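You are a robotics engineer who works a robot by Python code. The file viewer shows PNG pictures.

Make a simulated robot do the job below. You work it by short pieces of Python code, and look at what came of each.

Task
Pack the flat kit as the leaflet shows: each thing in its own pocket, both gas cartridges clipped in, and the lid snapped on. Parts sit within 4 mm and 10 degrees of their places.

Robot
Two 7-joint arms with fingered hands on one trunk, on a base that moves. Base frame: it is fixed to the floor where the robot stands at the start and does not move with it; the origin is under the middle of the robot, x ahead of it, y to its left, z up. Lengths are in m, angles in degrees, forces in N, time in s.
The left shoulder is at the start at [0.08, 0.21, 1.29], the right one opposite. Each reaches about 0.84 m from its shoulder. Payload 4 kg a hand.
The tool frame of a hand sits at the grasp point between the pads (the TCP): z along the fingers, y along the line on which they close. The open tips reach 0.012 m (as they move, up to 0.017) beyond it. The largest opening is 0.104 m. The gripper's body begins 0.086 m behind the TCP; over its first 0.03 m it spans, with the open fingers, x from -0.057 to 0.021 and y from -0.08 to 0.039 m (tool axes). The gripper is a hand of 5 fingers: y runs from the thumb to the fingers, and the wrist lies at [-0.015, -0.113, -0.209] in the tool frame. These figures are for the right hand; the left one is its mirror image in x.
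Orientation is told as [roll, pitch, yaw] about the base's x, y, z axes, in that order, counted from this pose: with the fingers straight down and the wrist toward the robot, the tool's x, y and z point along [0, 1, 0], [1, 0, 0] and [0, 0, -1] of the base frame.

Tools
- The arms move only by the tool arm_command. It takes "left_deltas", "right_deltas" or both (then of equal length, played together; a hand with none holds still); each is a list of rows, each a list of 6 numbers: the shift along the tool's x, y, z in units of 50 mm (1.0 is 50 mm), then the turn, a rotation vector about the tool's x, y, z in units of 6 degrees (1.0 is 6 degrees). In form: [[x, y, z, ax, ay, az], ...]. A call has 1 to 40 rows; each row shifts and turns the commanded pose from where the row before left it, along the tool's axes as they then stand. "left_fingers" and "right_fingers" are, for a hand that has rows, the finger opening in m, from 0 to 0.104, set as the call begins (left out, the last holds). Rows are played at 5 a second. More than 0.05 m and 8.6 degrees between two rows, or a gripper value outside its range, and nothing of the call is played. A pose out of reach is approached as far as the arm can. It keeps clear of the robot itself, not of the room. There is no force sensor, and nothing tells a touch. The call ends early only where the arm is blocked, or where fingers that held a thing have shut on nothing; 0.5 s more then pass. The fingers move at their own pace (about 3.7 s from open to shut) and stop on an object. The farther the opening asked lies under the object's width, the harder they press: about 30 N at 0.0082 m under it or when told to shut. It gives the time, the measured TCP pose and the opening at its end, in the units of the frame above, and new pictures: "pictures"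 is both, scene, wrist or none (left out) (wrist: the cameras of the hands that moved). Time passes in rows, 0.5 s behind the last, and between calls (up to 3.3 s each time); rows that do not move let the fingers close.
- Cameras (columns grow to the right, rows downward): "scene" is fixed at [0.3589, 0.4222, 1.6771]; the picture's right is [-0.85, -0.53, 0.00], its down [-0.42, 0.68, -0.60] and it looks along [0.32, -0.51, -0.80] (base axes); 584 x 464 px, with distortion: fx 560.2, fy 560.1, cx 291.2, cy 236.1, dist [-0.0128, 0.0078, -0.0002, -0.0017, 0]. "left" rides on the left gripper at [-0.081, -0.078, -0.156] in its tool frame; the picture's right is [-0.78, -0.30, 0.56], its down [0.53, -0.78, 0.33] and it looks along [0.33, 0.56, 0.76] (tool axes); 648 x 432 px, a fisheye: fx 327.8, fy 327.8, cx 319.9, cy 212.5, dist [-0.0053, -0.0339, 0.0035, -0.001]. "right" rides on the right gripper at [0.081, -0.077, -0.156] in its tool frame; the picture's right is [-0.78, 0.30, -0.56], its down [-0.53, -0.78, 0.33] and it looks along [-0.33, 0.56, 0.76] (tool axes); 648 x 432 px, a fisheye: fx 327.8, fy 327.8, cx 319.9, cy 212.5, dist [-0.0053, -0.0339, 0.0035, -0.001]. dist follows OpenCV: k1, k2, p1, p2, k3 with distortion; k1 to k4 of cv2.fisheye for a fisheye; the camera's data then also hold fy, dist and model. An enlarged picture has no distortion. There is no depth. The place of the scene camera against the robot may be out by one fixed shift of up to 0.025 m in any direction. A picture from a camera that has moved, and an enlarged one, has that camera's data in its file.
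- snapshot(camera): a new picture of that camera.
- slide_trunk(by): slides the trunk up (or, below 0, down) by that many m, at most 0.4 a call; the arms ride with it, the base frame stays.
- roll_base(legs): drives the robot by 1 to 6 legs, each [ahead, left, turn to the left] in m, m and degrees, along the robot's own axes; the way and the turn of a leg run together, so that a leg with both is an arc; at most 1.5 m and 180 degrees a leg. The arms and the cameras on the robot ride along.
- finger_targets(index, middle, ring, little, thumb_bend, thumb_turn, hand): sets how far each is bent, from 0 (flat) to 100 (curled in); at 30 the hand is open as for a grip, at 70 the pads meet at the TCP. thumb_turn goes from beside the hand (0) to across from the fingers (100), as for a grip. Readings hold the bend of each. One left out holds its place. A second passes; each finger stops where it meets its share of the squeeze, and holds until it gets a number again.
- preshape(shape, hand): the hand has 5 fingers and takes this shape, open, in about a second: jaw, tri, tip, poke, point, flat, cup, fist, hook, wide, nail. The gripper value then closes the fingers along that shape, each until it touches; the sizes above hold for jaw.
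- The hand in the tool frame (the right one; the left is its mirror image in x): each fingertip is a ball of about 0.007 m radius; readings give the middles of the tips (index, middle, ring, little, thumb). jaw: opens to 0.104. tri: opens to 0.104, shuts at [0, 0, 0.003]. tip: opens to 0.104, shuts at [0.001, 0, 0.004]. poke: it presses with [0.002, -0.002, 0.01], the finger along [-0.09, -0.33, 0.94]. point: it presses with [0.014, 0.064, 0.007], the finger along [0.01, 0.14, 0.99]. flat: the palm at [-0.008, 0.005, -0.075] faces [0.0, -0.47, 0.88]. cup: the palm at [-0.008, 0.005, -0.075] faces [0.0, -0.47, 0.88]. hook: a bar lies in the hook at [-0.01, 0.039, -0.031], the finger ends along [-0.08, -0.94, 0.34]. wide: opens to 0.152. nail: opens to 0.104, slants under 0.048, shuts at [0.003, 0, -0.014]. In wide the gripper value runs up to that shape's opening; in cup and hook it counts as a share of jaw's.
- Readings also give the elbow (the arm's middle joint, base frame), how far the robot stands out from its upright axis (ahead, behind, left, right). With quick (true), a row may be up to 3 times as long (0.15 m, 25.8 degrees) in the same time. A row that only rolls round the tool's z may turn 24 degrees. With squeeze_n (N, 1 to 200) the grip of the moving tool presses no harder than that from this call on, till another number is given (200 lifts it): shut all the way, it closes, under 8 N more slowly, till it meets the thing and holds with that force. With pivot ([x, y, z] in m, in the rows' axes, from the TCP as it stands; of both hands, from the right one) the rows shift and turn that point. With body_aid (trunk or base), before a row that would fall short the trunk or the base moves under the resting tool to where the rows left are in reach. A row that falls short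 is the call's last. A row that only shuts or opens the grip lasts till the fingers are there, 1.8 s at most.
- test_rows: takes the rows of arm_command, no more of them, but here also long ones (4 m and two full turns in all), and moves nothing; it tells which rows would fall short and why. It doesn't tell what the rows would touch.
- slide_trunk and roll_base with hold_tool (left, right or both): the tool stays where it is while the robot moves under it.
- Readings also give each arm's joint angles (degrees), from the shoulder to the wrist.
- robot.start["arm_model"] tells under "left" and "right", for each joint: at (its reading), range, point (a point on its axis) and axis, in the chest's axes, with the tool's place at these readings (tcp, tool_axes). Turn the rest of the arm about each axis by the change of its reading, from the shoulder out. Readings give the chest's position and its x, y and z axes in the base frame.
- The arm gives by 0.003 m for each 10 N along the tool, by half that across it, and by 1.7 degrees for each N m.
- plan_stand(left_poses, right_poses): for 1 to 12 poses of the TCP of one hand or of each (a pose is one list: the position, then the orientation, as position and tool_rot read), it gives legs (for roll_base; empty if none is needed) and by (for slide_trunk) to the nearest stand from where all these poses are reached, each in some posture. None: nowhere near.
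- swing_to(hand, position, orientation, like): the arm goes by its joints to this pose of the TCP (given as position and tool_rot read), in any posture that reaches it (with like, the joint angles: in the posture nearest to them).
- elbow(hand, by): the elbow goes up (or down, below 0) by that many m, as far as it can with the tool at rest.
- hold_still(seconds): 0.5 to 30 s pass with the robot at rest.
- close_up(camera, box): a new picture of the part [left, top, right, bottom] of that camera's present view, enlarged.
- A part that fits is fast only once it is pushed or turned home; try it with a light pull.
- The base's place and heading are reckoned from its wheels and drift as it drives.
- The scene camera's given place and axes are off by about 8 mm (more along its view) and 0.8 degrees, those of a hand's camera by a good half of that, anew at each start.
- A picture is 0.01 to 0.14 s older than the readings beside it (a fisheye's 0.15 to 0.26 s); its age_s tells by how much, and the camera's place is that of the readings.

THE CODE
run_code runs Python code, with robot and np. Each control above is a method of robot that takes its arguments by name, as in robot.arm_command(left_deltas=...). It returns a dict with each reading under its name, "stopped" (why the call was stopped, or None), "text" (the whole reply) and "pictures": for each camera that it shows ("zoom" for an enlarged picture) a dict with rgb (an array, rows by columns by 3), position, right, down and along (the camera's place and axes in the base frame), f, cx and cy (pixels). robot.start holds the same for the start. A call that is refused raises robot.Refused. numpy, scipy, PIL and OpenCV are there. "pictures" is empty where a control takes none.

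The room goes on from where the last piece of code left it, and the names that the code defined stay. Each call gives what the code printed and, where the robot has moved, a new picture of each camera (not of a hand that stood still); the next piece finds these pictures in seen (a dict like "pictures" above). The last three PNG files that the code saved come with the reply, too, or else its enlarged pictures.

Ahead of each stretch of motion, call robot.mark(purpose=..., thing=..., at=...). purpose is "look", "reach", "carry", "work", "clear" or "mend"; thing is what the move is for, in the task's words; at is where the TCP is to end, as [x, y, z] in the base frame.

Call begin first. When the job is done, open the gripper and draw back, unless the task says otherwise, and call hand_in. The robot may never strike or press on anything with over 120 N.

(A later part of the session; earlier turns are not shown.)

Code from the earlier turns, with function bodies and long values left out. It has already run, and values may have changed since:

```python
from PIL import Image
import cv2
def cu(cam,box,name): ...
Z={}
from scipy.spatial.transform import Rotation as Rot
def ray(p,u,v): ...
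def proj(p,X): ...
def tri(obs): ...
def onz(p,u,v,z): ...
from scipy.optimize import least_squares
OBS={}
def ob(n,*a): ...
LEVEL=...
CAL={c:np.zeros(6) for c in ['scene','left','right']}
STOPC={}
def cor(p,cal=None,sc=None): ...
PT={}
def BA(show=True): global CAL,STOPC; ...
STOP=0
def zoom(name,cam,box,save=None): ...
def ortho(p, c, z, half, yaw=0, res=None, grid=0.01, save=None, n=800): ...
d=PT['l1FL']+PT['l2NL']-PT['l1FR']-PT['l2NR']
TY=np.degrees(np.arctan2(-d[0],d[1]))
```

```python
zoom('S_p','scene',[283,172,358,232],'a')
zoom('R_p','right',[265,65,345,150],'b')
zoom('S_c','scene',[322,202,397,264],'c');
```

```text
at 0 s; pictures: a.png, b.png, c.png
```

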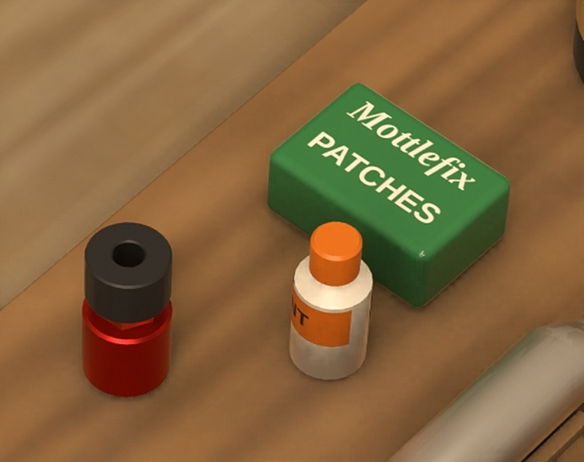

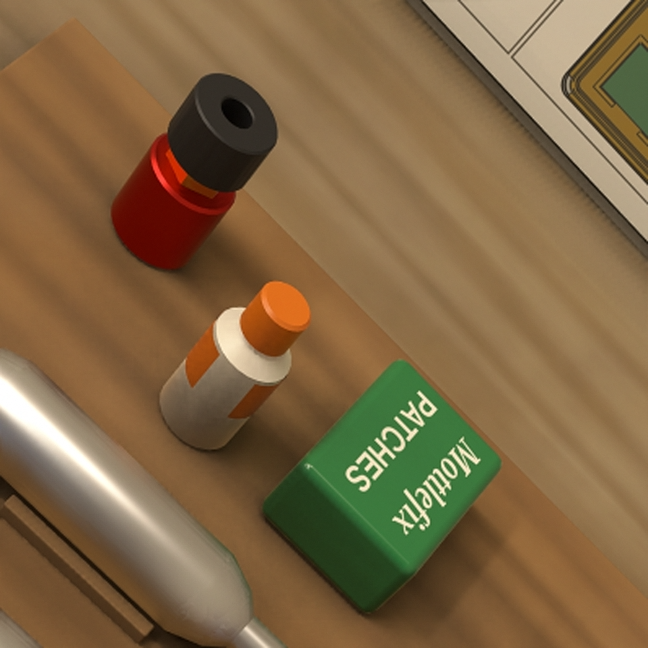

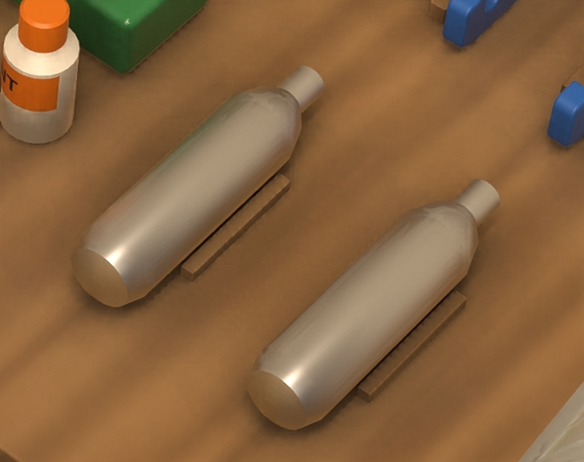

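```python
def T(*a):
    X,e=tri([(cor(Z[a[i]]),a[i+1],a[i+2]) for i in range(0,len(a),3)]);return X,(e*1000).round(1)
def O(k,u,v,z): return onz(cor(Z[k]),u,v,z)
ob('infl','S_p',128,253,'R_p',236,112);ob('glue','S_p',336,241,'R_p',286,306)
ob('neck1','S_c',313,76,'R_c',584,417);ob('neck2','S_c',489,190,'R_c',453,575)
ob('boxNL','S_p',422,254,'R_p',309,466)
BA(['neck1','neck2','boxNL','infl','glue','tube','screwL','matFL'])
print('boxFL',T('S_p',271,153,'R_p',401,361),'boxFR',T('S_p',358,83,'R_p',500,462),'boxNR',T('S_p',508,182,'R_p',410,574))
print('cart ends',T('S_c',100,277,'R_c',268,118),T('S_c',276,399,'R_c',106,259))
print('lever near hook top',T('S_l',256,364,'R_l',126,194),'top start',T('S_l',287,331,'R_l',182,255),'tip',T('S_l',474,153,'R_l',504,561))
print('lever far hook top',T('S_l',152,265,'R_l',250,96),'top start',T('S_l',184,235,'R_l',305,154),'tip',T('S_l',371,64,'R_l',603,448))
print('handle near top',T('S_h',313,307,'L_lid',286,362),'far top',T('S_h',196,119,'L_lid',290,250))
print('lid near top R',T('S_lid',364,262,'L_lid',453,474),'L',T('S_lid',136,400,'L_lid',186,603))
print('leaflet corner',T('S_lid',422,124,'L_tray',133,65), 'R',T('L_board',338,323,'R_board',589,224))
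s=dict(robot.start['pictures']['scene']);s['cam']='scene';s['stop']=0;Z['S0']=s
print('table edge',O('S0',236,463,.826),O('S0',335,352,.826),O('S0',497,184,.826),O('S0',275,62,.826))
print('rim', T('S_t2',350,98,'L_t2',340,116,'R_t2',594,389))
print('clip floor', T('S_t2',170,436,'L_t2',64,380,'R_t2',282,217), 'saddle', T('S_t2',138,395,'L_t2',55,338,'R_t2',306,193))
```

```text
scene [ 6.1443  4.0766 10.8072] [ 0.521   0.1389 -0.628 ] sd [5.4711 6.0265 9.0168]
left [ 0.4732 -1.2975  3.5041] [ 0.5146  0.1981 -0.166 ] sd [2.5631 2.3651 2.9644]
right [ 0.5455  0.8122 -4.1403] [-0.006  -0.3429 -0.033 ] sd [2.4495 2.7616 2.6986]
matFL [0.7744 0.2336 0.8274] [7.2 5.  6.5] {'S_tray': 0.2, 'R_t1': 0.2}
infl [ 0.6961 -0.1679  0.8791] [6.  3.2 5.8] {'S_board': 0.6, 'R_board': 0.5, 'L_board': 1.0, 'S_p': 0.1, 'R_p': 0.4}
glue [ 0.6558 -0.1981  0.8792] [5.4 3.5 5.8] {'S_board': 0.1, 'R_c': 0.7, 'L_board': 0.3, 'S_p': 0.9, 'R_p': 1.0}
screwL [ 0.5211 -0.099   0.8353] [3.9 2.6 6.4] {'R_board': 0.2, 'L_board': 0.4}
tube [ 0.6256 -0.3345  0.8778] [5.2 5.1 6. ] {'S_l': 0.9, 'R_l': 0.1, 'L_board': 2.2}
neck1 [ 0.5977 -0.2383  0.8494] [4.8 3.9 6.3] {'S_c': 0.9, 'R_c': 0.8}
neck2 [ 0.5433 -0.2289  0.8498] [4.2 3.7 6.3] {'S_c': 0.3, 'R_c': 0.2}
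boxNL [ 0.6443 -0.2231  0.8573] [5.4 3.7 6.2] {'S_p': 1.2, 'R_p': 1.1}
boxFL (array([ 0.6922, -0.2311,  0.8576]), array([0.2, 0.2])) boxFR (array([ 0.6856, -0.2635,  0.8581]), array([0.1, 0.1])) boxNR (array([ 0.6376, -0.2554,  0.8569]), array([0., 0.]))
cart ends (array([ 0.612 , -0.1531,  0.8493]), array([0.2, 0.2])) (array([ 0.5581, -0.1437,  0.8494]), array([0.2, 0.2]))
lever near hook top (array([ 0.5368, -0.2631,  0.8573]), array([0.2, 0.2])) top start (array([ 0.5351, -0.2791,  0.8547]), array([0.3, 0.3])) tip (array([ 0.5203, -0.3665,  0.8517]), array([0., 0.]))
lever far hook top (array([ 0.574 , -0.2781,  0.8577]), array([0.3, 0.3])) top start (array([ 0.5722, -0.2942,  0.8553]), array([0.2, 0.2])) tip (array([ 0.5574, -0.3811,  0.8524]), array([0., 0.]))
handle near top (array([0.9323, 0.2009, 0.8844]), array([0., 0.])) far top (array([0.9932, 0.1788, 0.8865]), array([0.2, 0.2]))
lid near top R (array([0.8331, 0.1606, 0.8603]), array([1.1, 1.1])) L (array([0.8787, 0.299 , 0.8616]), array([0.2, 0.2]))
leaflet corner (array([0.8902, 0.0507, 0.8308]), array([0.7, 0.7])) R (array([ 0.8202, -0.3615,  0.8319]), array([0.5, 0.5]))
table edge [0.5395 0.2587 0.826 ] [0.5043 0.0307 0.826 ] [ 0.4076 -0.472   0.826 ] [ 1.0137 -0.5717  0.826 ]
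rim (array([ 0.6989, -0.0409,  0.8461]), array([0.2, 0.3, 0.3]))
clip floor (array([0.6846, 0.0775, 0.8277]), array([1. , 2.2, 1.8])) saddle (array([0.6967, 0.0741, 0.835 ]), array([0.1, 0.6, 0.7]))
at 0 s; pictures: none, as the robot has not moved
```

```python
R0=np.array([[0,1,0],[1,0,0],[0,0,-1.]]).T
def Rtool(rpy): return Rot.from_euler('xyz',rpy,degrees=True).as_matrix()@R0
ST=dict(robot.start)
def pose(h,st=None):
    st=ST if st is None else st
    return np.array(st[h+'_position']),Rtool(st[h+'_tool_rot'])
def tips(h,st=None):
    st=ST if st is None else st
    P,R=pose(h,st);return P+np.array(st[h+'_fingertips'])@R.T
def poly(im,p,X,col=(0,255,0),closed=True):
    uv=proj(p,np.array(X))
    if np.abs(uv).max()<1e5: cv2.polylines(im,[np.round(uv*16).astype(np.int32)],closed,col,1,cv2.LINE_AA,4)
def circ(c,r,n=(0,0,1),N=48):
    n=np.array(n,float);n/=np.linalg.norm(n);a=np.cross(n,[1,0.01,0.02]);a/=np.linalg.norm(a);b=np.cross(n,a)
    t=np.linspace(0,2*np.pi,N,endpoint=False)[:,None];return np.array(c)+r*(np.cos(t)*a+np.sin(t)*b)
def ball(im,p,c,r=.007,col=(0,255,0)): poly(im,p,circ(c,r,c-p['position']),col)
def showtips(k,h,save):
    p=cor(Z[k]);im=p['rgb'].copy()
    for t in tips(h): ball(im,p,t);ball(im,Z[k],t,col=(255,0,255))
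    Image.fromarray(im).save(save+'.png')
zoom('R_f0','right',[320,150,430,260]);showtips('R_f0','right','a')
zoom('R_th0','right',[260,320,360,410]);showtips('R_th0','right','b')
zoom('S_f0','scene',[470,125,584,225]);showtips('S_f0','right','c')
```

```text
at 0 s; pictures: a.png, b.png, c.png
```

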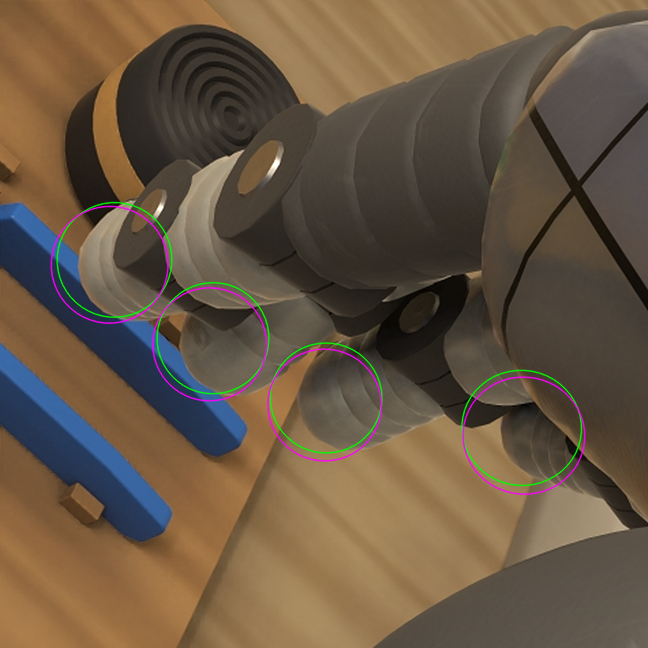

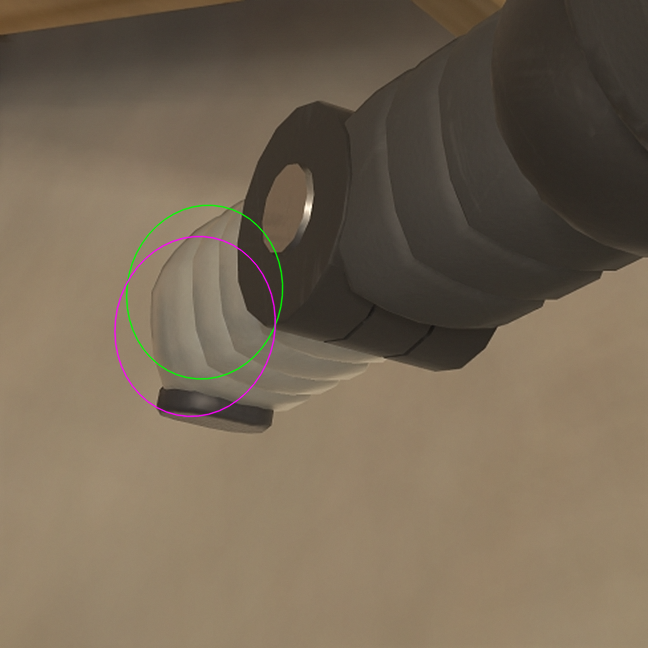

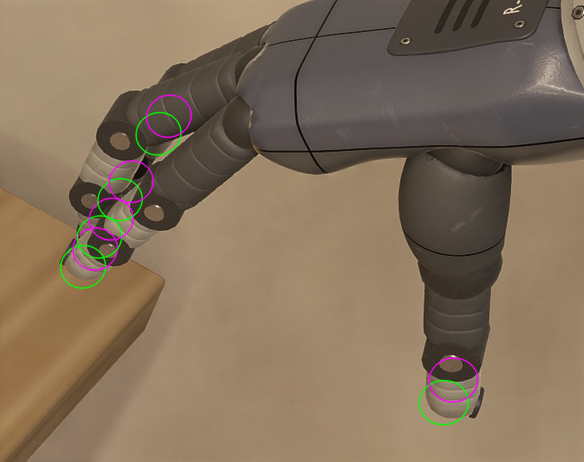

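```python
zoom('R_u1','right',[0,0,140,160],'a');zoom('R_u2','right',[60,220,340,420],'b');zoom('L_u','left',[420,190,648,432],'c');
```

```text
at 0 s; pictures: a.png, b.png, c.png
```

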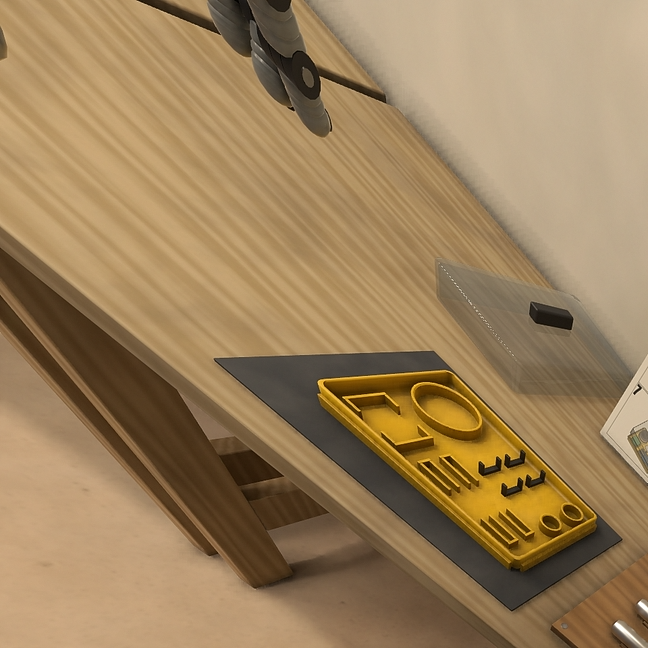

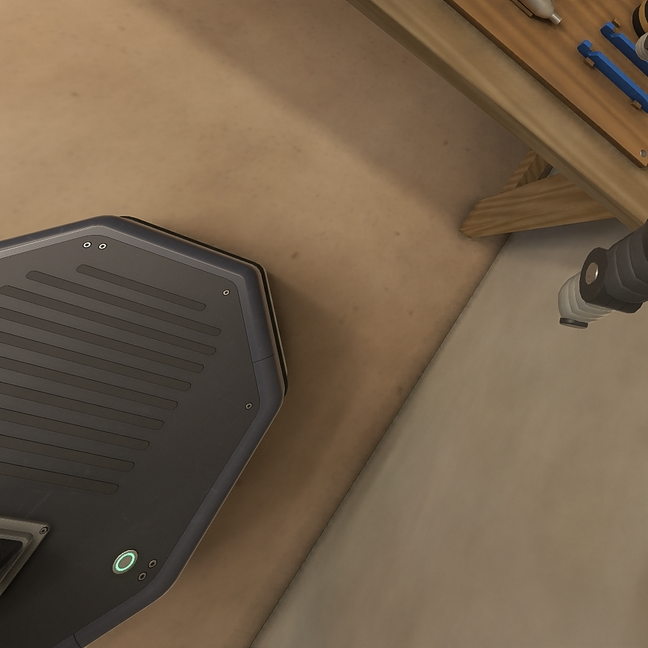

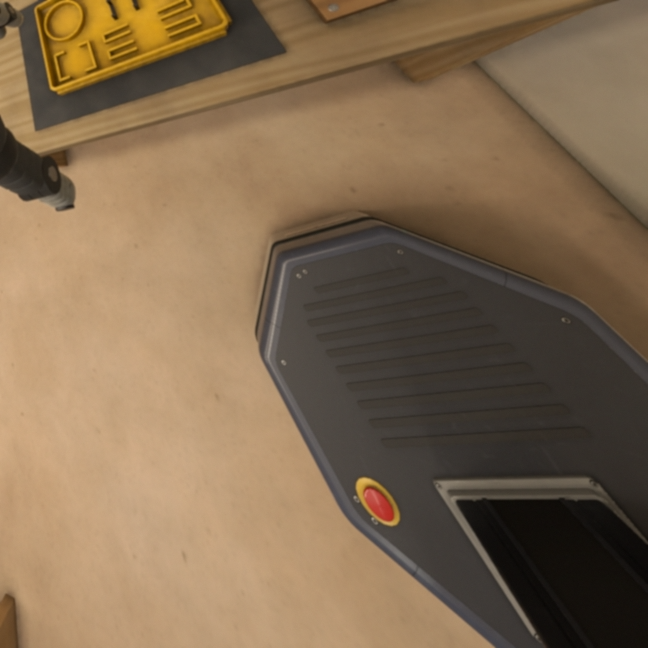

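```python
print('left leg',O('R_u1',258,586,0),O('R_u1',292,575,0),O('R_u1',212,555,0))
print('right leg',O('R_u2',460,232,0),O('L_u',412,82,0),'wall',O('R_u2',510,238,0),O('R_u2',252,645,0))
print('base',T('R_u2',87,244,'L_u',298,276),T('R_u2',226,292,'L_u',400,252),T('R_u2',48,524,'L_u',598,478))
print('base front',O('R_u2',120,216,.2),O('R_u2',265,265,.2),O('R_u2',288,395,.2), O('R_u2',168,595,.25))
zoom('R_h','right',[135,0,185,30],'a')
yw=TY
rp=[[.55,-.18,.85,0,0,yw],[.53,-.32,.85,0,0,yw],[.53,-.32,.95,0,0,yw],[.69,.055,.85,0,0,yw],[.58,.06,.85,0,0,yw],[.617,.165,.85,0,0,yw],[.687,.15,.86,0,0,yw],[.696,-.168,.87,0,0,yw],[.665,-.243,.85,0,0,yw-90]]
print(robot.plan_stand(right_poses=rp)['text'])
print(robot.plan_stand(right_poses=rp[:-1]+[[.665,-.243,.85,0,0,yw+90]])['text'])
print(robot.plan_stand(right_poses=rp+[[.96,.19,.88,0,0,70],[.65,.085,.9,0,0,yw]])['text'])
print(robot.plan_stand(right_poses=[[.96,.19,.88,0,0,70],[.65,.085,.9,0,0,yw]])['text'])
print(robot.plan_stand(left_poses=[[.96,.19,.88,0,0,70],[.65,.085,.9,0,0,yw]])['text'])
print(robot.plan_stand(right_poses=rp,left_poses=[[.96,.19,.88,0,0,70],[.65,.085,.9,0,0,yw]])['text'])
```

```text
left leg [0.6504 0.6446 0.    ] [0.721 0.629 0.   ] [0.6648 0.7517 0.    ]
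right leg [ 0.4589 -0.4295  0.    ] [ 0.4614 -0.4243  0.    ] wall [ 0.4968 -0.5581  0.    ] [-0.2389 -0.4308  0.    ]
base (array([0.2081, 0.0892, 0.2539]), array([0.9, 0.9])) (array([ 0.2082, -0.0911,  0.2587]), array([0.7, 0.7])) (array([-0.0393, -0.0912,  0.2929]), array([1.4, 1.4]))
base front [0.2503 0.0968 0.2   ] [ 0.2562 -0.1111  0.2   ] [ 0.1056 -0.2536  0.2   ] [-0.0986 -0.2489  0.25  ]
legs: [[0.15, 0.075, 0.0]]
by: -0.1
legs: [[0.225, 0.075, 0.0]]
by: 0.0
legs: [[0.45, 0.15, 0.0]]
by: 0.0
legs: [[0.45, 0.15, 0.0]]
by: 0.0
legs: [[0.45, 0.0, 0.0]]
by: 0.0
legs: [[0.45, 0.075, 0.0]]
by: 0.0
at 0 s; pictures: scene, a.png
```

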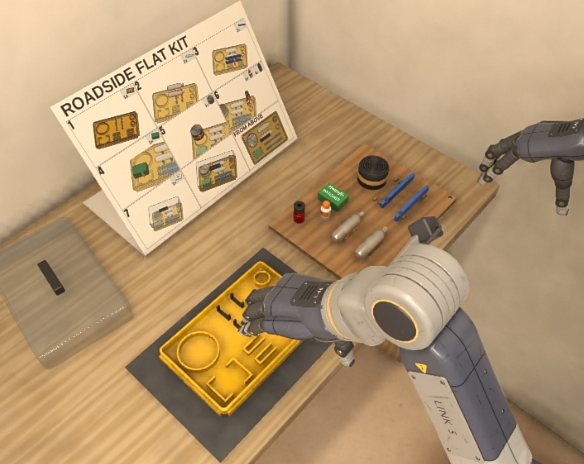

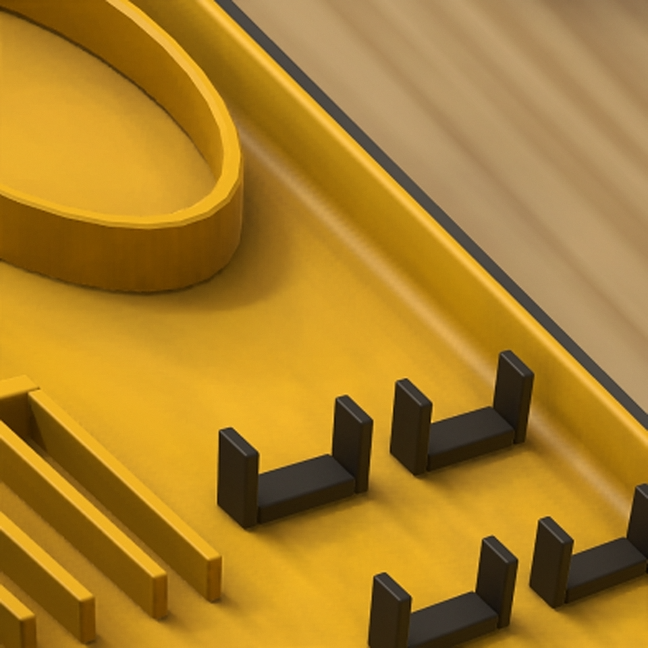

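```python
from scipy.spatial.transform import Slerp
CMD={h:pose(h) for h in ['left','right']}
def upd(r):
    global STOP
    for k,v in r.items():
        if k not in('pictures',): ST[k]=v
    STOP+=1;HIST[STOP]=dict(ST)
    if r.get('stopped'): print('STOPPED',r['stopped']);print(r['text'])
    return r
HIST={0:dict(ST)}
def path(h,wps,v=0.035,w=7.0,blend=0.03,vend=None):
    # wps: list of (pos, rpy); rounded corners, eased ends
    P=[CMD[h][0]]+[np.array(p,float) for p,_ in wps];Rs=[CMD[h][1]]+[Rtool(r) if np.ndim(r)==1 else r for _,r in wps]
    n=len(P);sl=Slerp(np.arange(n),Rot.from_matrix(Rs))
    t=np.linspace(0,n-1,200*(n-1)+1)
    X=np.stack([np.interp(t,np.arange(n),[p[k] for p in P]) for k in range(3)],1)
    for i in range(1,n-1):
        la=np.linalg.norm(P[i]-P[i-1]);lb=np.linalg.norm(P[i+1]-P[i]);b=min(blend,.5*la,.5*lb)
        if b<1e-4: continue
        A=P[i]+(P[i-1]-P[i])*b/la;B=P[i]+(P[i+1]-P[i])*b/lb
        m=(t>i-b/la)&(t<i+b/lb);s=np.interp(t[m],[i-b/la,i,i+b/lb],[0,.5,1])[:,None]
        X[m]=(1-s)**2*A+2*s*(1-s)*P[i]+s**2*B
    RR=sl(t);dl=np.linalg.norm(np.diff(X,axis=0),axis=1);da=np.degrees((RR[:-1].inv()*RR[1:]).magnitude())
    c=np.concatenate([[0],np.cumsum(np.maximum(np.maximum(dl/v,da/w),1e-9))])
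    N=1
    while True:
        k=np.arange(N);sp=np.minimum(1,np.minimum((k+1)/3,(N-k)/3.5))
        if sp.sum()>=c[-1]: break
        N+=1
    tt=np.interp(np.cumsum(sp)/sp.sum()*c[-1],c,t);tt[-1]=n-1
    return [(np.array([np.interp(x,t,X[:,k]) for k in range(3)]),sl(x).as_matrix()) for x in tt]
def torows(h,ps):
    p,R=CMD[h];rows=[]
    for q,S in ps:
        rows.append([float(x) for x in np.r_[R.T@(q-p)/.05,np.degrees(Rot.from_matrix(R.T@S).as_rotvec())/6]]);p,R=q,S
    return rows
def rep(h):
    P,R=pose(h);print(h,'t',ST['time_s'],'pos',P,'rot',ST[h+'_tool_rot'],'err mm',((P-CMD[h][0])*1000).round(1),'w',ST[h+'_width'],'q',ST[h+'_joint angles']);print('  tips',ST[h+'_fingertips'],ST[h+'_bend'])
def test(h,wps,**k): print(robot.test_rows(**{h+'_deltas':torows(h,path(h,wps,**k))})['text'])
def go(h,wps,fingers=None,squeeze=None,pre=0,post=0,**k):
    ps=path(h,wps,**k) if wps else []
    rows=[[0.]*6]*pre+torows(h,ps)+[[0.]*6]*post
    a={h+'_deltas':rows}
    if fingers is not None: a[h+'_fingers']=fingers
    if squeeze is not None: a['squeeze_n']=squeeze
    r=upd(robot.arm_command(**a))
    if ps: CMD[h]=ps[-1]
    rep(h);return r
test('left',[([.53,.345,.96],[0,0,-80])])
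def FK(h,q):
    m=robot.start['arm_model'][h];R=np.eye(3);t=np.zeros(3);pts=[]
    for i in range(7):
        a=np.array(m['axis'][i]);p=np.array(m['point'][i]);pts.append(R@p+t)
        Ri=Rot.from_rotvec(a/np.linalg.norm(a)*np.radians(q[i]-m['at'][i])).as_matrix()
        t=R@(p-Ri@p)+t;R=R@Ri
    return R@np.array(m['tcp'])+t,R@np.array(m['tool_axes']).T,np.array(pts)
def IK(h,pos,rpy,base,z=1.2898,q0=None):
    m=robot.start['arm_model'][h];rg=np.array(m['range']);Rb=Rot.from_euler('z',base[2],degrees=True).as_matrix();c=np.array([base[0],base[1],z])+Rb@[.007,0,0]
    p=Rb.T@(np.array(pos)-c);R=Rb.T@Rtool(rpy);q0=np.array(m['at'] if q0 is None else q0,float)
    def f(q):
        a,B,_=FK(h,q);return np.r_[(a-p)*1000,np.degrees(Rot.from_matrix(B.T@R).as_rotvec())*3,((q-rg.mean(1))/(np.ptp(rg,axis=1)/2))**3]
    s=least_squares(f,q0,bounds=(rg[:,0],rg[:,1]));return s.x.round(0),round(float(np.linalg.norm(s.fun[:6])),1),(Rb@FK(h,s.x)[2][3]+c).round(2)
for p in rp+[[.665,-.243,.85,0,0,yw+90],[.617,.165,.85,0,0,yw+90]]: print(np.round(p,2),IK('right',p[:3],p[3:],[.2,.075,0]))
```

```text
every row is in reach
left fingertips at the last pose, as now bent (base frame): [[0.533, 0.286, 0.957], [0.55, 0.288, 0.956], [0.567, 0.29, 0.96], [0.581, 0.296, 0.979], [0.519, 0.402, 0.958]]
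[ 0.55 -0.18  0.85  0.    0.   -9.6 ] (array([ 13., -24.,   2., 117.,   4., -56.,  -6.]), 0.0, array([ 0.15, -0.1 ,  1.03]))
[ 0.53 -0.32  0.85  0.    0.   -9.6 ] (array([ -7., -17.,  49., 108.,  32., -64., -33.]), 0.0, array([ 0.18, -0.13,  1.01]))
[ 0.53 -0.32  0.95  0.    0.   -9.6 ] (array([-42., -28.,  80., 121.,  39., -77., -14.]), 0.0, array([ 0.17, -0.21,  1.03]))
[ 0.69  0.06  0.85  0.    0.   -9.6 ] (array([-43.,  15.,  11.,  84., -28., -71.,  43.]), 0.0, array([ 0.32, -0.09,  1.  ]))
[ 0.58  0.06  0.85  0.    0.   -9.6 ] (array([ -2.,  -1., -45., 100., -31., -79.,  57.]), 0.0, array([ 0.27, -0.15,  0.99]))
[ 0.62  0.16  0.85  0.    0.   -9.6 ] (array([-53.,  19.,  -2.,  78., -33., -81.,  65.]), 0.0, array([ 0.33, -0.07,  1.  ]))
[ 0.69  0.15  0.86  0.    0.   -9.6 ] (array([-52.,  26.,  10.,  71., -34., -74.,  54.]), 0.0, array([ 0.35, -0.04,  1.01]))
[ 0.7  -0.17  0.87  0.    0.   -9.6 ] (array([-22.,   7.,  30.,  97.,  -4., -66.,   1.]), 0.0, array([ 0.3 , -0.12,  0.99]))
[  0.66  -0.24   0.85   0.     0.   -99.6 ] (array([-47.,  46.,  85.,  76., -82., -72.,  77.]), 0.0, array([0.42, 0.03, 1.08]))
[ 0.66 -0.24  0.85  0.    0.   80.4 ] (array([ 66.,  51., -80.,  62.,  89., -78., -91.]), 0.0, array([ 0.36, -0.35,  1.1 ]))
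[ 0.62  0.16  0.85  0.    0.   80.4 ] (array([ 13.,  32., -67.,  78.,  50., -60., -35.]), 0.0, array([ 0.43, -0.19,  1.03]))
at 0 s; pictures: scene
```

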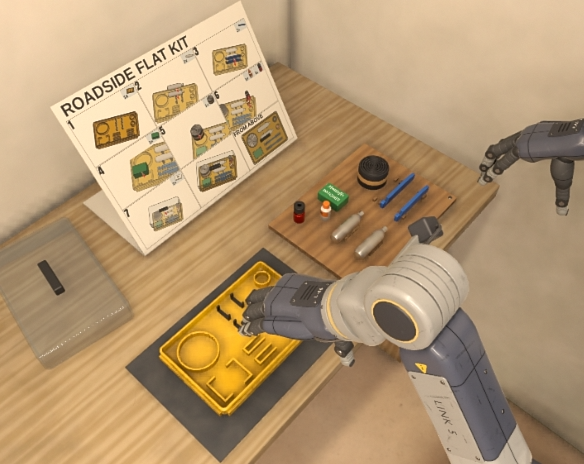

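```python
robot.mark(purpose='clear',thing='left hand out of the way of the tray',at=[.53,.345,.96])
go('left',[([.53,.345,.96],[0,0,-80])],w=8)
robot.mark(purpose='reach',thing='gas cartridge',at=[.555,-.164,1.046])
r=upd(robot.roll_base(legs=[[0.2,0.075,0]]));print(r['text'])
print({k:(v if k!='rgb' else v.shape) for k,v in r['pictures']['scene'].items()})
CMD={h:pose(h) for h in ['left','right']};print(STOP)
```

```text
left t 3.9 pos [0.5283 0.343  0.9612] rot [-0.1, -0.2, -79.7] err mm [-1.7 -2.   1.2] w 0.1041 q [30.6, 50.3, -2.5, 53.0, 40.1, -111.4, -96.5]
  tips [[-0.0064, 0.0581, 0.0024], [0.0109, 0.0589, 0.0037], [0.0281, 0.0602, -0.0001], [0.0422, 0.0572, -0.0191], [0.0001, -0.0593, 0.0023]] [30.0, 30.0, 30.0, 30.0, 30.0, 97.0]
time_s: 6.2
left_position: [0.7325, 0.4177, 0.9609]
left_tool_rot: [0.1, -0.1, -80.4]
left_width: 0.1041
left_shape: jaw
left_bend: [30.0, 30.0, 30.0, 30.0, 30.0, 97.0]
left_fingertips: [[-0.0064, 0.0581, 0.0024], [0.0109, 0.0589, 0.0037], [0.0281, 0.0602, -0.0001], [0.0422, 0.0572, -0.0191], [0.0001, -0.0593, 0.0023]]
left_joint angles: [30.5, 50.3, -2.6, 52.9, 40.1, -111.5, -97.0]
left_elbow: [0.4726, 0.3965, 1.0828]
right_position: [0.5575, -0.1631, 1.0452]
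right_tool_rot: [0.0, 0.1, -0.2]
right_width: 0.1037
right_shape: jaw
right_bend: [30.0, 30.0, 30.0, 30.0, 30.0, 97.0]
right_fingertips: [[0.0061, 0.0583, 0.0022], [-0.0112, 0.0586, 0.0035], [-0.0275, 0.0585, -0.0002], [-0.0429, 0.0565, -0.0192], [0.0003, -0.0591, 0.0022]]
right_joint angles: [3.1, 8.4, 12.6, 139.8, 8.4, -111.9, -10.4]
right_elbow: [0.3082, -0.136, 0.99]
trunk travel left (down, up): [-0.665, 0.175]
robot x, y, heading: [0.2051, 0.0714, -0.2]
stands out: [0.594, 0.27, 0.515, 0.3]
chest position: [0.206, 0.0746, 1.2897]
chest axes: [[1.0, -0.0024, -0.0025], [0.0024, 1.0, -0.0006], [0.0025, 0.0006, 1.0]]
{'position': array([0.3589, 0.4222, 1.6771]), 'right': array([-0.8511, -0.525 ,  0.    ]), 'down': array([-0.4197,  0.6803, -0.6009]), 'along': array([ 0.3155, -0.5114, -0.7993]), 'f': 560.2, 'cx': 291.2, 'cy': 236.1, 'fy': 560.1, 'dist': array([-0.0128,  0.0078, -0.0002, -0.0017,  0.    ]), 'model': 'radial', 'age_s': 0.094, 'rgb': (464, 584, 3)}
2
at 6 s; pictures: scene, right, left
```

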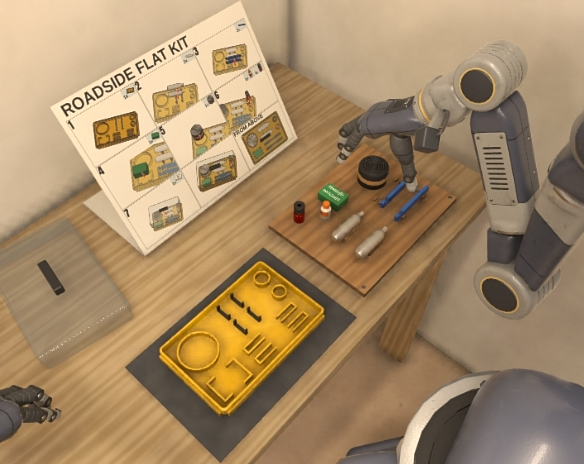

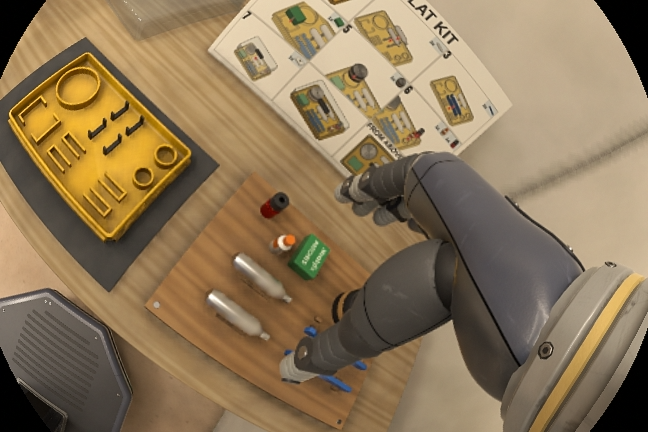

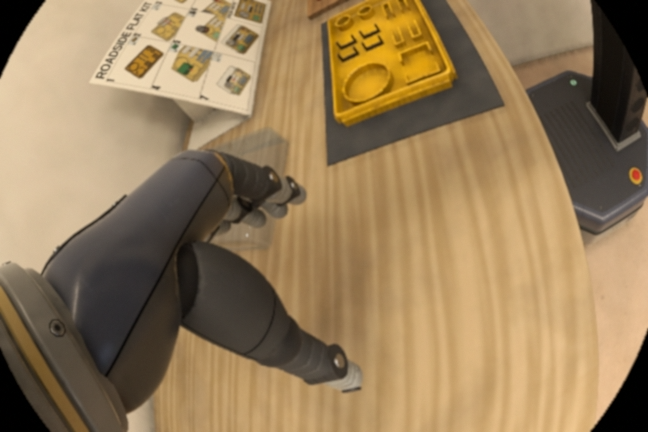

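```python
zoom('S_t3','scene',[235,255,330,340],'a')
zoom('R2_t1','right',[10,50,130,185],'b')
zoom('R2_t2','right',[75,95,200,240],'c');
```

```text
at 6 s; pictures: a.png, b.png, c.png
```

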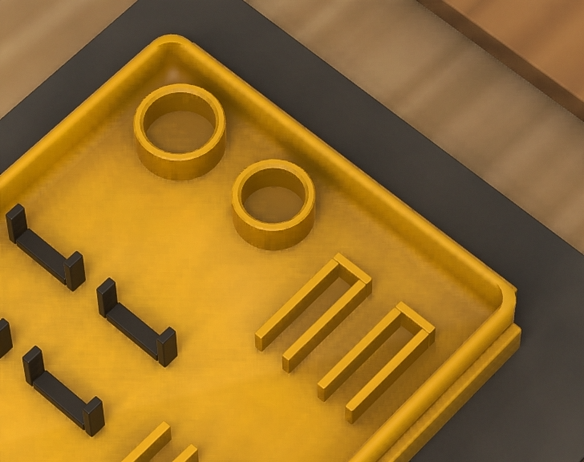

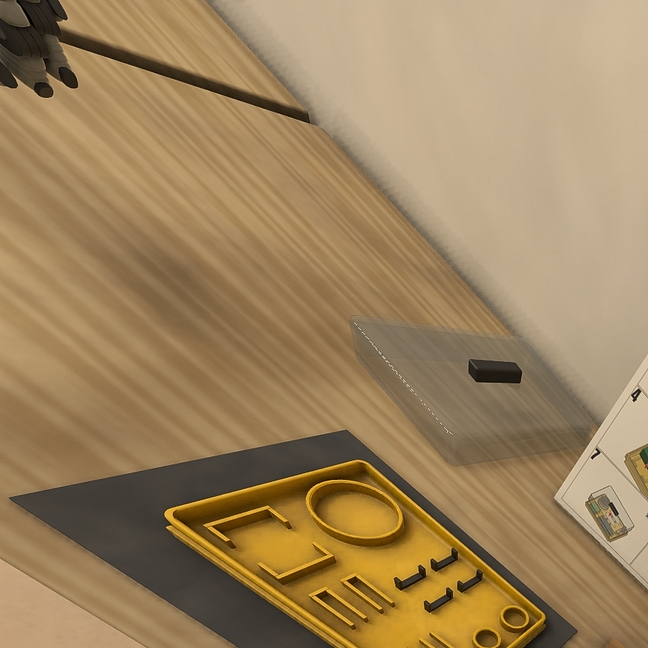

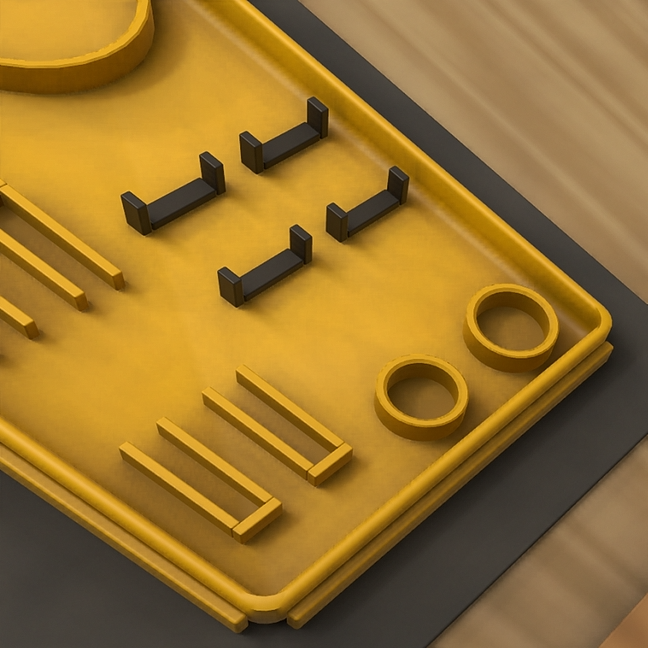

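```python
zoom('R2_b','right',[190,185,345,350],'a')
zoom('R2_lf','right',[280,55,440,185],'b')
zoom('L2_t','left',[315,0,470,135],'c');
```

```text
at 6 s; pictures: a.png, b.png, c.png
```

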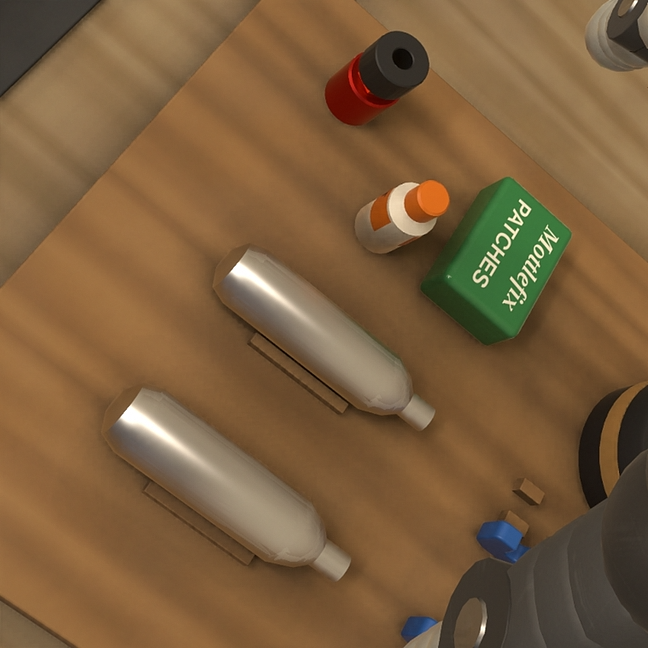

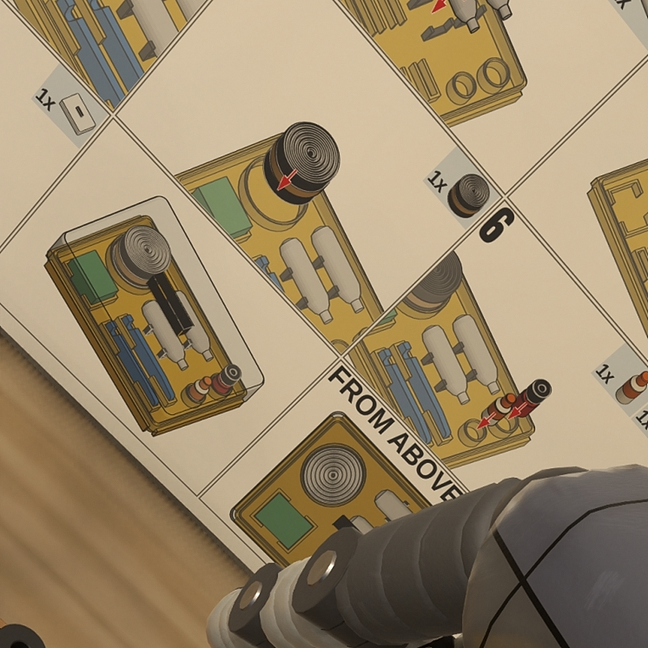

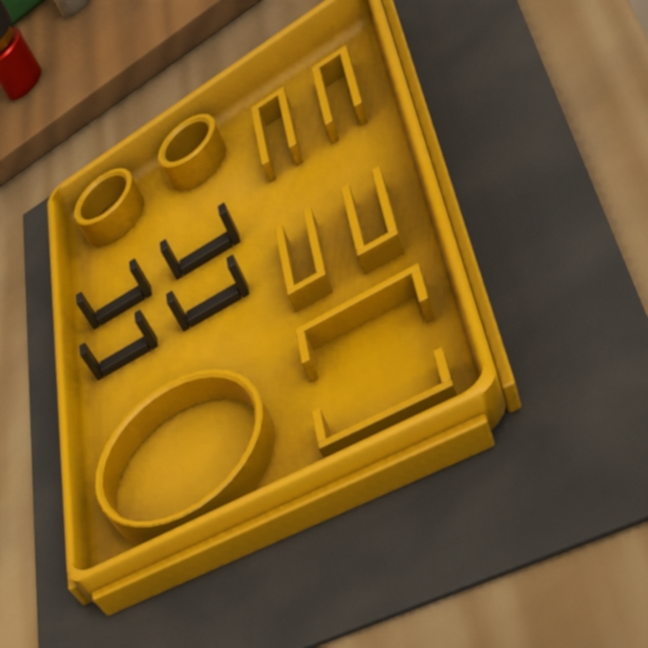

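```python
def obs(k,**d):
    for n,uv in d.items(): ob(n,k,*uv)
obs('S_t3',ring1=(179,122),ring2=(273.5,194),l1FR=(338,253),l1NR=(372,279),l2FR=(401,302),l2NR=(436,329),c1RF=(15.5,210),c1RN=(74,258),c2RF=(106,284),c2RN=(166,333),c2LF=(32,352),c2LN=(93,403))
obs('R2_t2',ring1=(512,321),ring2=(422,390),l1FR=(353,449),l1NR=(315,480),l2FR=(283,504),l2NR=(239,537),c1LF=(317,102),c1LN=(250,137),c1RF=(398,172),c1RN=(336,209),c2LF=(211,158),c2LN=(133,198),c2RF=(300,232),c2RN=(229,273))
obs('R2_t1',matFL=(346,430),matNL=(9,498),matFR=(578,631),pFL=(269,505),pNL=(203,524),pNR=(274,578),pFR=(334,555))
obs('R2_b',infl=(402,58),glue=(433,198),boxNL=(449,277),neck1=(427,421),neck2=(344,571))
obs('L2_t',ring1=(104,195),ring2=(187,140),pFL=(319,446),pNL=(452,385),pNR=(419,263),pFR=(297,330),l1FL=(288,291),l1NL=(325,272),l2FL=(358,253),l2NL=(397,232),l1FR=(252,105),l1NR=(284,87),l2FR=(313,67),l2NR=(346,46),matFR=(23,213))
STANDS=[0,2]   # first stop of each stand
def standof(stop): return max(i for i,s in enumerate(STANDS) if s<=stop)
EXTRA=[]
def cor(p,cal=None,sc=None):
    c=(CAL if cal is None else cal)[p['cam']];sc=STOPC if sc is None else sc
    if '_R' not in p:
        R=np.stack([p['right'],p['down'],p['along']],1);U,_,Vt=np.linalg.svd(R);p['_R']=U@Vt
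    R=p['_R'];R2=R@cv2.Rodrigues(np.array(c[3:]))[0]; pos=p['position']+R@c[:3]
    s=sc.get((p['cam'],p['stop']))
    if s is not None:
        pos=pos+s[:3];R2=cv2.Rodrigues(np.array(s[3:]))[0]@R2
    if p['cam']!='scene':
        s=sc.get(('stand',standof(p['stop'])))
        if s is not None:
            Q=cv2.Rodrigues(np.array(s[3:]))[0];c0=np.array([.2,0,0]);pos=Q@(pos-c0)+c0+s[:3];R2=Q@R2
    q=dict(p);q['position']=pos;q['right'],q['down'],q['along']=R2.T
    return q
def BA(show=True):
    global CAL,STOPC
    names=[n for n in OBS if len({(Z[k]['cam'],Z[k]['stop'] if Z[k]['cam']!='scene' else 0) for k in OBS[n]})>=2]
    pics=sorted({k for n in names for k in OBS[n]})
    stops=sorted({(Z[k]['cam'],Z[k]['stop']) for k in pics if Z[k]['cam']!='scene'})+[('stand',i) for i in range(len(STANDS)-1)]
    X0=np.array([tri([(cor(Z[k]),*uv) for k,uv in OBS[n].items()])[0] for n in names])
    cams=['scene','left','right'];ns=len(stops)
    byp={k:([i for i,n in enumerate(names) if k in OBS[n]],np.array([OBS[n][k] for n in names if k in OBS[n]])) for k in pics}
    def un(x):
        return {c:x[6*i:6*i+6] for i,c in enumerate(cams)},{s:x[18+6*i:24+6*i] for i,s in enumerate(stops)},x[18+6*ns:].reshape(-1,3)
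    def f(x):
        cal,sc,X=un(x);r=[]
        for k in pics:
            idx,uv=byp[k];r.append(((proj(cor(Z[k],cal,sc),X[idx])-uv)/1.2).ravel())
        r.append(cal['scene']/np.array([.014]*3+[.009]*3))
        for c in cams[1:]: r.append(cal[c]/np.array([.003]*3+[.005]*3))
        for s in stops: r.append(sc[s]/np.array([.005,.005,.0001,.0002,.0002,.01] if s[0]=='stand' else [.0005]*3+[.0017]*3))
        for g in LEVEL:
            idx=[names.index(n) for n in g if n in names]
            if len(idx)>1: r.append((X[idx,2]-X[idx,2].mean())/.0002)
        for e in EXTRA: r.append(e(cal,sc))
        return np.concatenate(r)
    x0=np.concatenate([CAL[c] for c in cams]+[STOPC.get(s,np.zeros(6)) for s in stops]+[X0.ravel()])
    s=least_squares(f,x0,x_scale=0.001,loss='soft_l1',f_scale=2,max_nfev=25)
    CAL,STOPC,X=un(s.x)
    sd=np.sqrt(np.diag(np.linalg.inv(s.jac.T@s.jac)));sdc,_,sdX=un(sd)
    for c in cams: print(c,(CAL[c][:3]*1000).round(1),np.degrees(CAL[c][3:]).round(2),'sd',(sdc[c][:3]*1000).round(1))
    for k,v in STOPC.items(): print(k,(v[:3]*1000).round(1),np.degrees(v[3:]).round(2))
    for i,n in enumerate(names):
        PT[n]=X[i]
        e={k:round(float(np.linalg.norm(proj(cor(Z[k]),X[i])-uv)),1) for k,uv in OBS[n].items()}
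        if show is True or (show and n in show) or max(e.values())>3.5: print(n,X[i],(sdX[i]*1000).round(1),{k:v for k,v in e.items() if v>2})
BA()
```

```text
scene [ 7.7  1.7 13.6] [ 0.51  0.13 -0.76] sd [3.7 4.2 4. ]
left [ 0.9 -1.   3. ] [ 0.47  0.22 -0.17] sd [1.8 1.6 2.3]
right [ 0.   0.3 -4.7] [-0.12 -0.23 -0.1 ] sd [2.1 2.5 2.4]
('left', 0) [ 0.1 -0.  -0. ] [-0.03 -0.05 -0.01]
('left', 2) [ 0.  0. -0.] [ 0.02  0.02 -0.01]
('right', 0) [-0.  -0.   0.2] [ 0.07 -0.01  0.02]
('right', 2) [-0.   0.  -0.1] [-0.06  0.04 -0.02]
('stand', 0) [ 0.8 -3.   0. ] [ 0.   -0.    0.07]
pFL [0.6436 0.187  0.8412] [1.5 1.4 3.1] {}
pNL [0.6009 0.1944 0.8411] [1.6 1.4 3.1] {'S_t1': 2.1}
pNR [0.5905 0.1365 0.8412] [1.7 1.6 3.1] {'R2_t1': 2.8}
pFR [0.6338 0.1287 0.841 ] [1.6 1.5 3.1] {}
l1FL [0.6306 0.1081 0.8404] [1.6 1.6 3.1] {'R_t1': 2.4}
l1NL [0.6168 0.1107 0.8404] [1.6 1.6 3.1] {}
l2FL [0.6049 0.1126 0.8404] [1.7 1.6 3.1] {}
l2NL [0.5911 0.115  0.8404] [1.7 1.6 3.1] {}
l1FR [ 0.611  -0.0077  0.8405] [1.8 2.  3.1] {'L2_t': 2.1}
l1NR [ 0.5972 -0.0053  0.8403] [1.8 2.  3.1] {'R2_t2': 2.9}
l2FR [ 0.5854 -0.0034  0.8404] [1.9 2.  3.1] {}
l2NR [ 0.5714 -0.0009  0.8403] [1.9 2.  3.1] {}
ring1 [ 0.6787 -0.0192  0.8443] [1.7 2.  3.1] {}
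ring2 [ 0.6384 -0.0125  0.8442] [1.8 2.  3.1] {}
c1LF [0.7077 0.0691 0.8474] [1.5 1.7 3.1] {}
c1LN [0.6822 0.0734 0.8474] [1.5 1.7 3.1] {}
c1RF [0.7024 0.0375 0.8474] [1.6 1.8 3.1] {}
c1RN [0.6768 0.0418 0.8475] [1.6 1.8 3.1] {'R_t2': 3.0, 'L_t2': 2.2}
c2LF [0.6685 0.0757 0.8474] [1.6 1.7 3.1] {}
c2LN [0.643  0.0799 0.8475] [1.6 1.7 3.1] {}
c2RF [0.663  0.0441 0.8474] [1.6 1.8 3.1] {}
c2RN [0.6378 0.0484 0.8474] [1.7 1.8 3.1] {}
matFR [ 0.721  -0.0845  0.8276] [1.8 2.3 3.2] {}
matFL [0.7736 0.2303 0.8277] [1.5 1.4 3.2] {}
infl [ 0.6961 -0.1701  0.8798] [2.  2.7 3. ] {}
glue [ 0.656  -0.2004  0.8801] [2.1 2.8 3. ] {}
screwL [ 0.5212 -0.1016  0.8363] [2.4 2.5 3.3] {}
tube [ 0.6262 -0.3368  0.8785] [2.5 3.6 3.1] {}
boardFL [ 0.7388 -0.1289  0.8363] [2.6 2.6 3.3] {}
neck1 [ 0.5982 -0.2407  0.8502] [2.3 3.1 3.1] {}
neck2 [ 0.5439 -0.2315  0.8506] [2.4 3.1 3.1] {}
boxNL [ 0.6445 -0.2254  0.8581] [2.2 3.  3.1] {}
at 6 s; pictures: none, as the robot has not moved
```

```python
d=PT['l1FL']+PT['l2NL']-PT['l1FR']-PT['l2NR'];TY=np.degrees(np.arctan2(-d[0],d[1]));print(TY)
e2=T('S_c',276,399,'R_c',106,259)[0];print(e2,PT['neck2'])
ax=PT['neck2']-e2;ax/=np.linalg.norm(ax);g=e2+ax*0.038;print(g,np.degrees(np.arctan2(ax[0],-ax[1])))
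robot.mark(purpose='reach',thing='first gas cartridge',at=[float(g[0]),float(g[1]),0.86])
r=upd(robot.preshape(shape='tri',hand='right'));rep('right')
go('right',[([g[0],g[1],.905],[0,0,TY])],fingers=0.042,v=0.025);print(STOP)
```

```text
-9.625040452148538
[ 0.5583 -0.1462  0.8504] [ 0.5439 -0.2315  0.8506]
[ 0.552  -0.1837  0.8505] -9.595553911532038
right t 7.1 pos [ 0.5572 -0.1635  1.0452] rot [0.0, 0.1, -0.2] err mm [-0.3 -0.4  0. ] w 0.1023 q [3.1, 8.4, 12.6, 139.8, 8.4, -111.9, -10.4]
  tips [[0.0084, 0.0586, 0.0029], [-0.0093, 0.0586, 0.0035], [-0.0249, -0.0078, -0.0537], [-0.0366, -0.0092, -0.0572], [0.0003, -0.0607, 0.0016]] [31.0, 30.0, 94.0, 93.0, 30.0, 97.0]
right t 9.2 pos [ 0.5523 -0.1842  0.9064] rot [-0.1, 0.2, -9.7] err mm [ 0.3 -0.5  1.4] w 0.0405 q [3.1, -20.7, 9.7, 125.9, 4.6, -68.5, -1.8]
  tips [[0.0089, 0.0282, 0.0043], [-0.0088, 0.0276, 0.0041], [-0.025, -0.0074, -0.0542], [-0.0355, -0.008, -0.0614], [0.0002, -0.0293, 0.0034]] [54.0, 54.0, 95.0, 96.0, 54.0, 100.0]
4
at 9 s; pictures: scene, right
```

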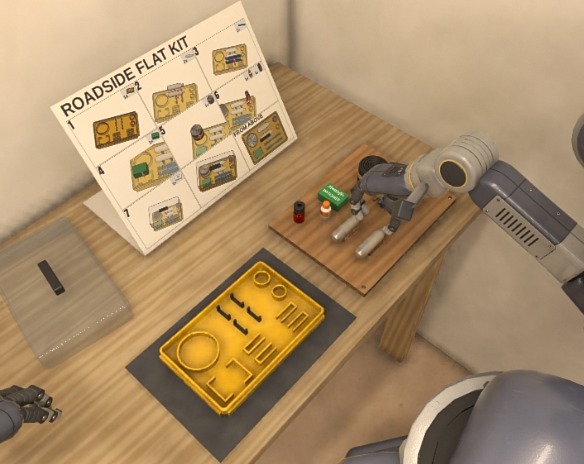

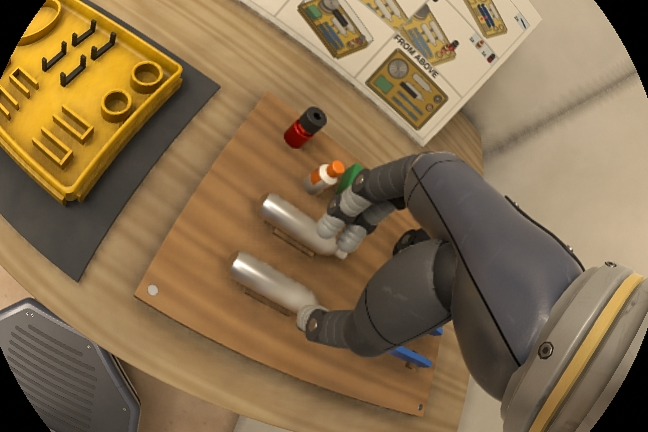

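```python
zoom('R4_f','right',[220,180,390,350]);showtips('R4_f','right','a')
zoom('S4_f','scene',[335,175,425,265]);showtips('S4_f','right','b')
zoom('R4_t','right',[60,55,225,175],'c');
```

```text
at 9 s; pictures: a.png, b.png, c.png
```

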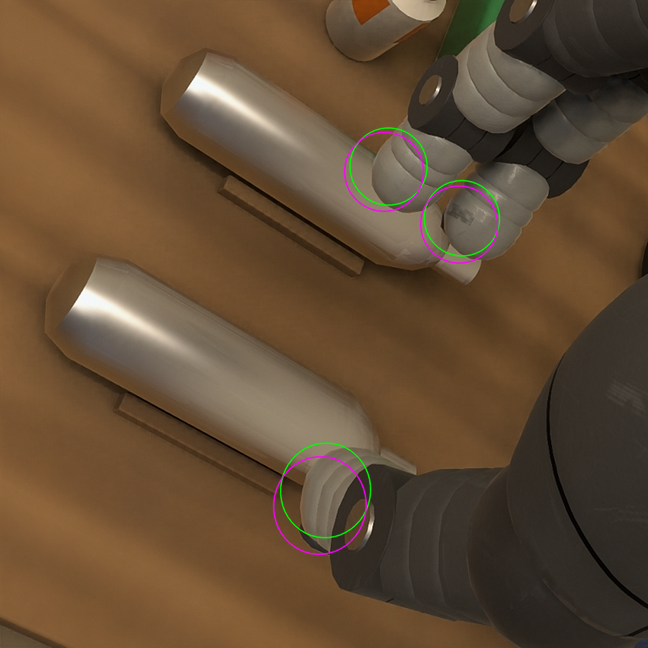

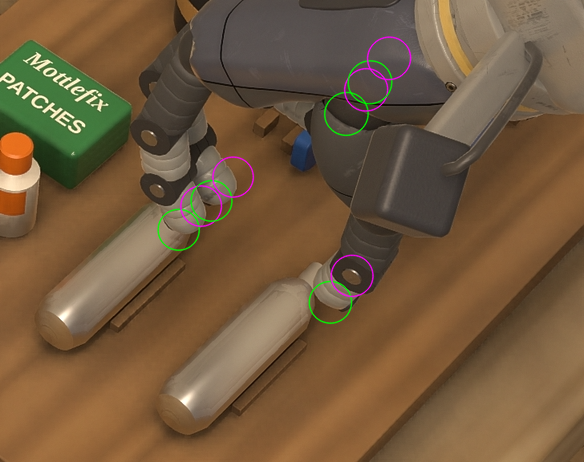

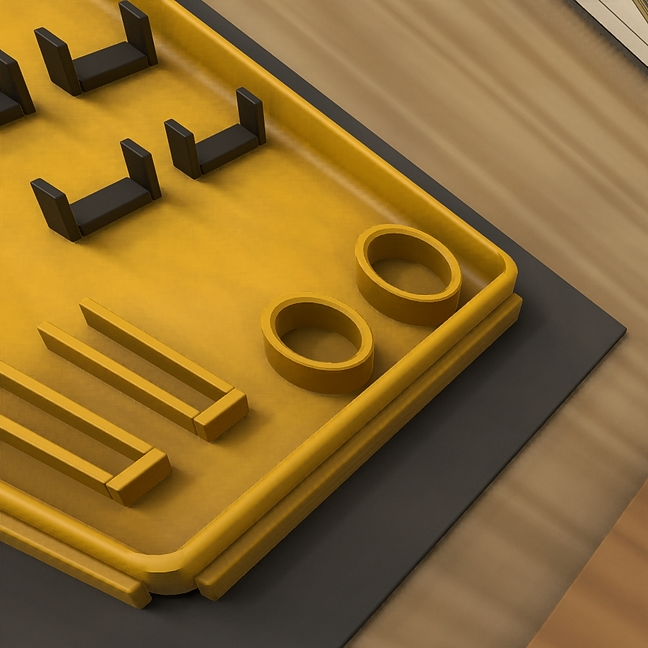

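```python
zoom('R4_lf','right',[355,35,460,140],'a')
zoom('R4_b','right',[135,85,355,305],'b')
zoom('S4_b','scene',[255,175,470,345],'c');
```

```text
at 9 s; pictures: a.png, b.png, c.png
```

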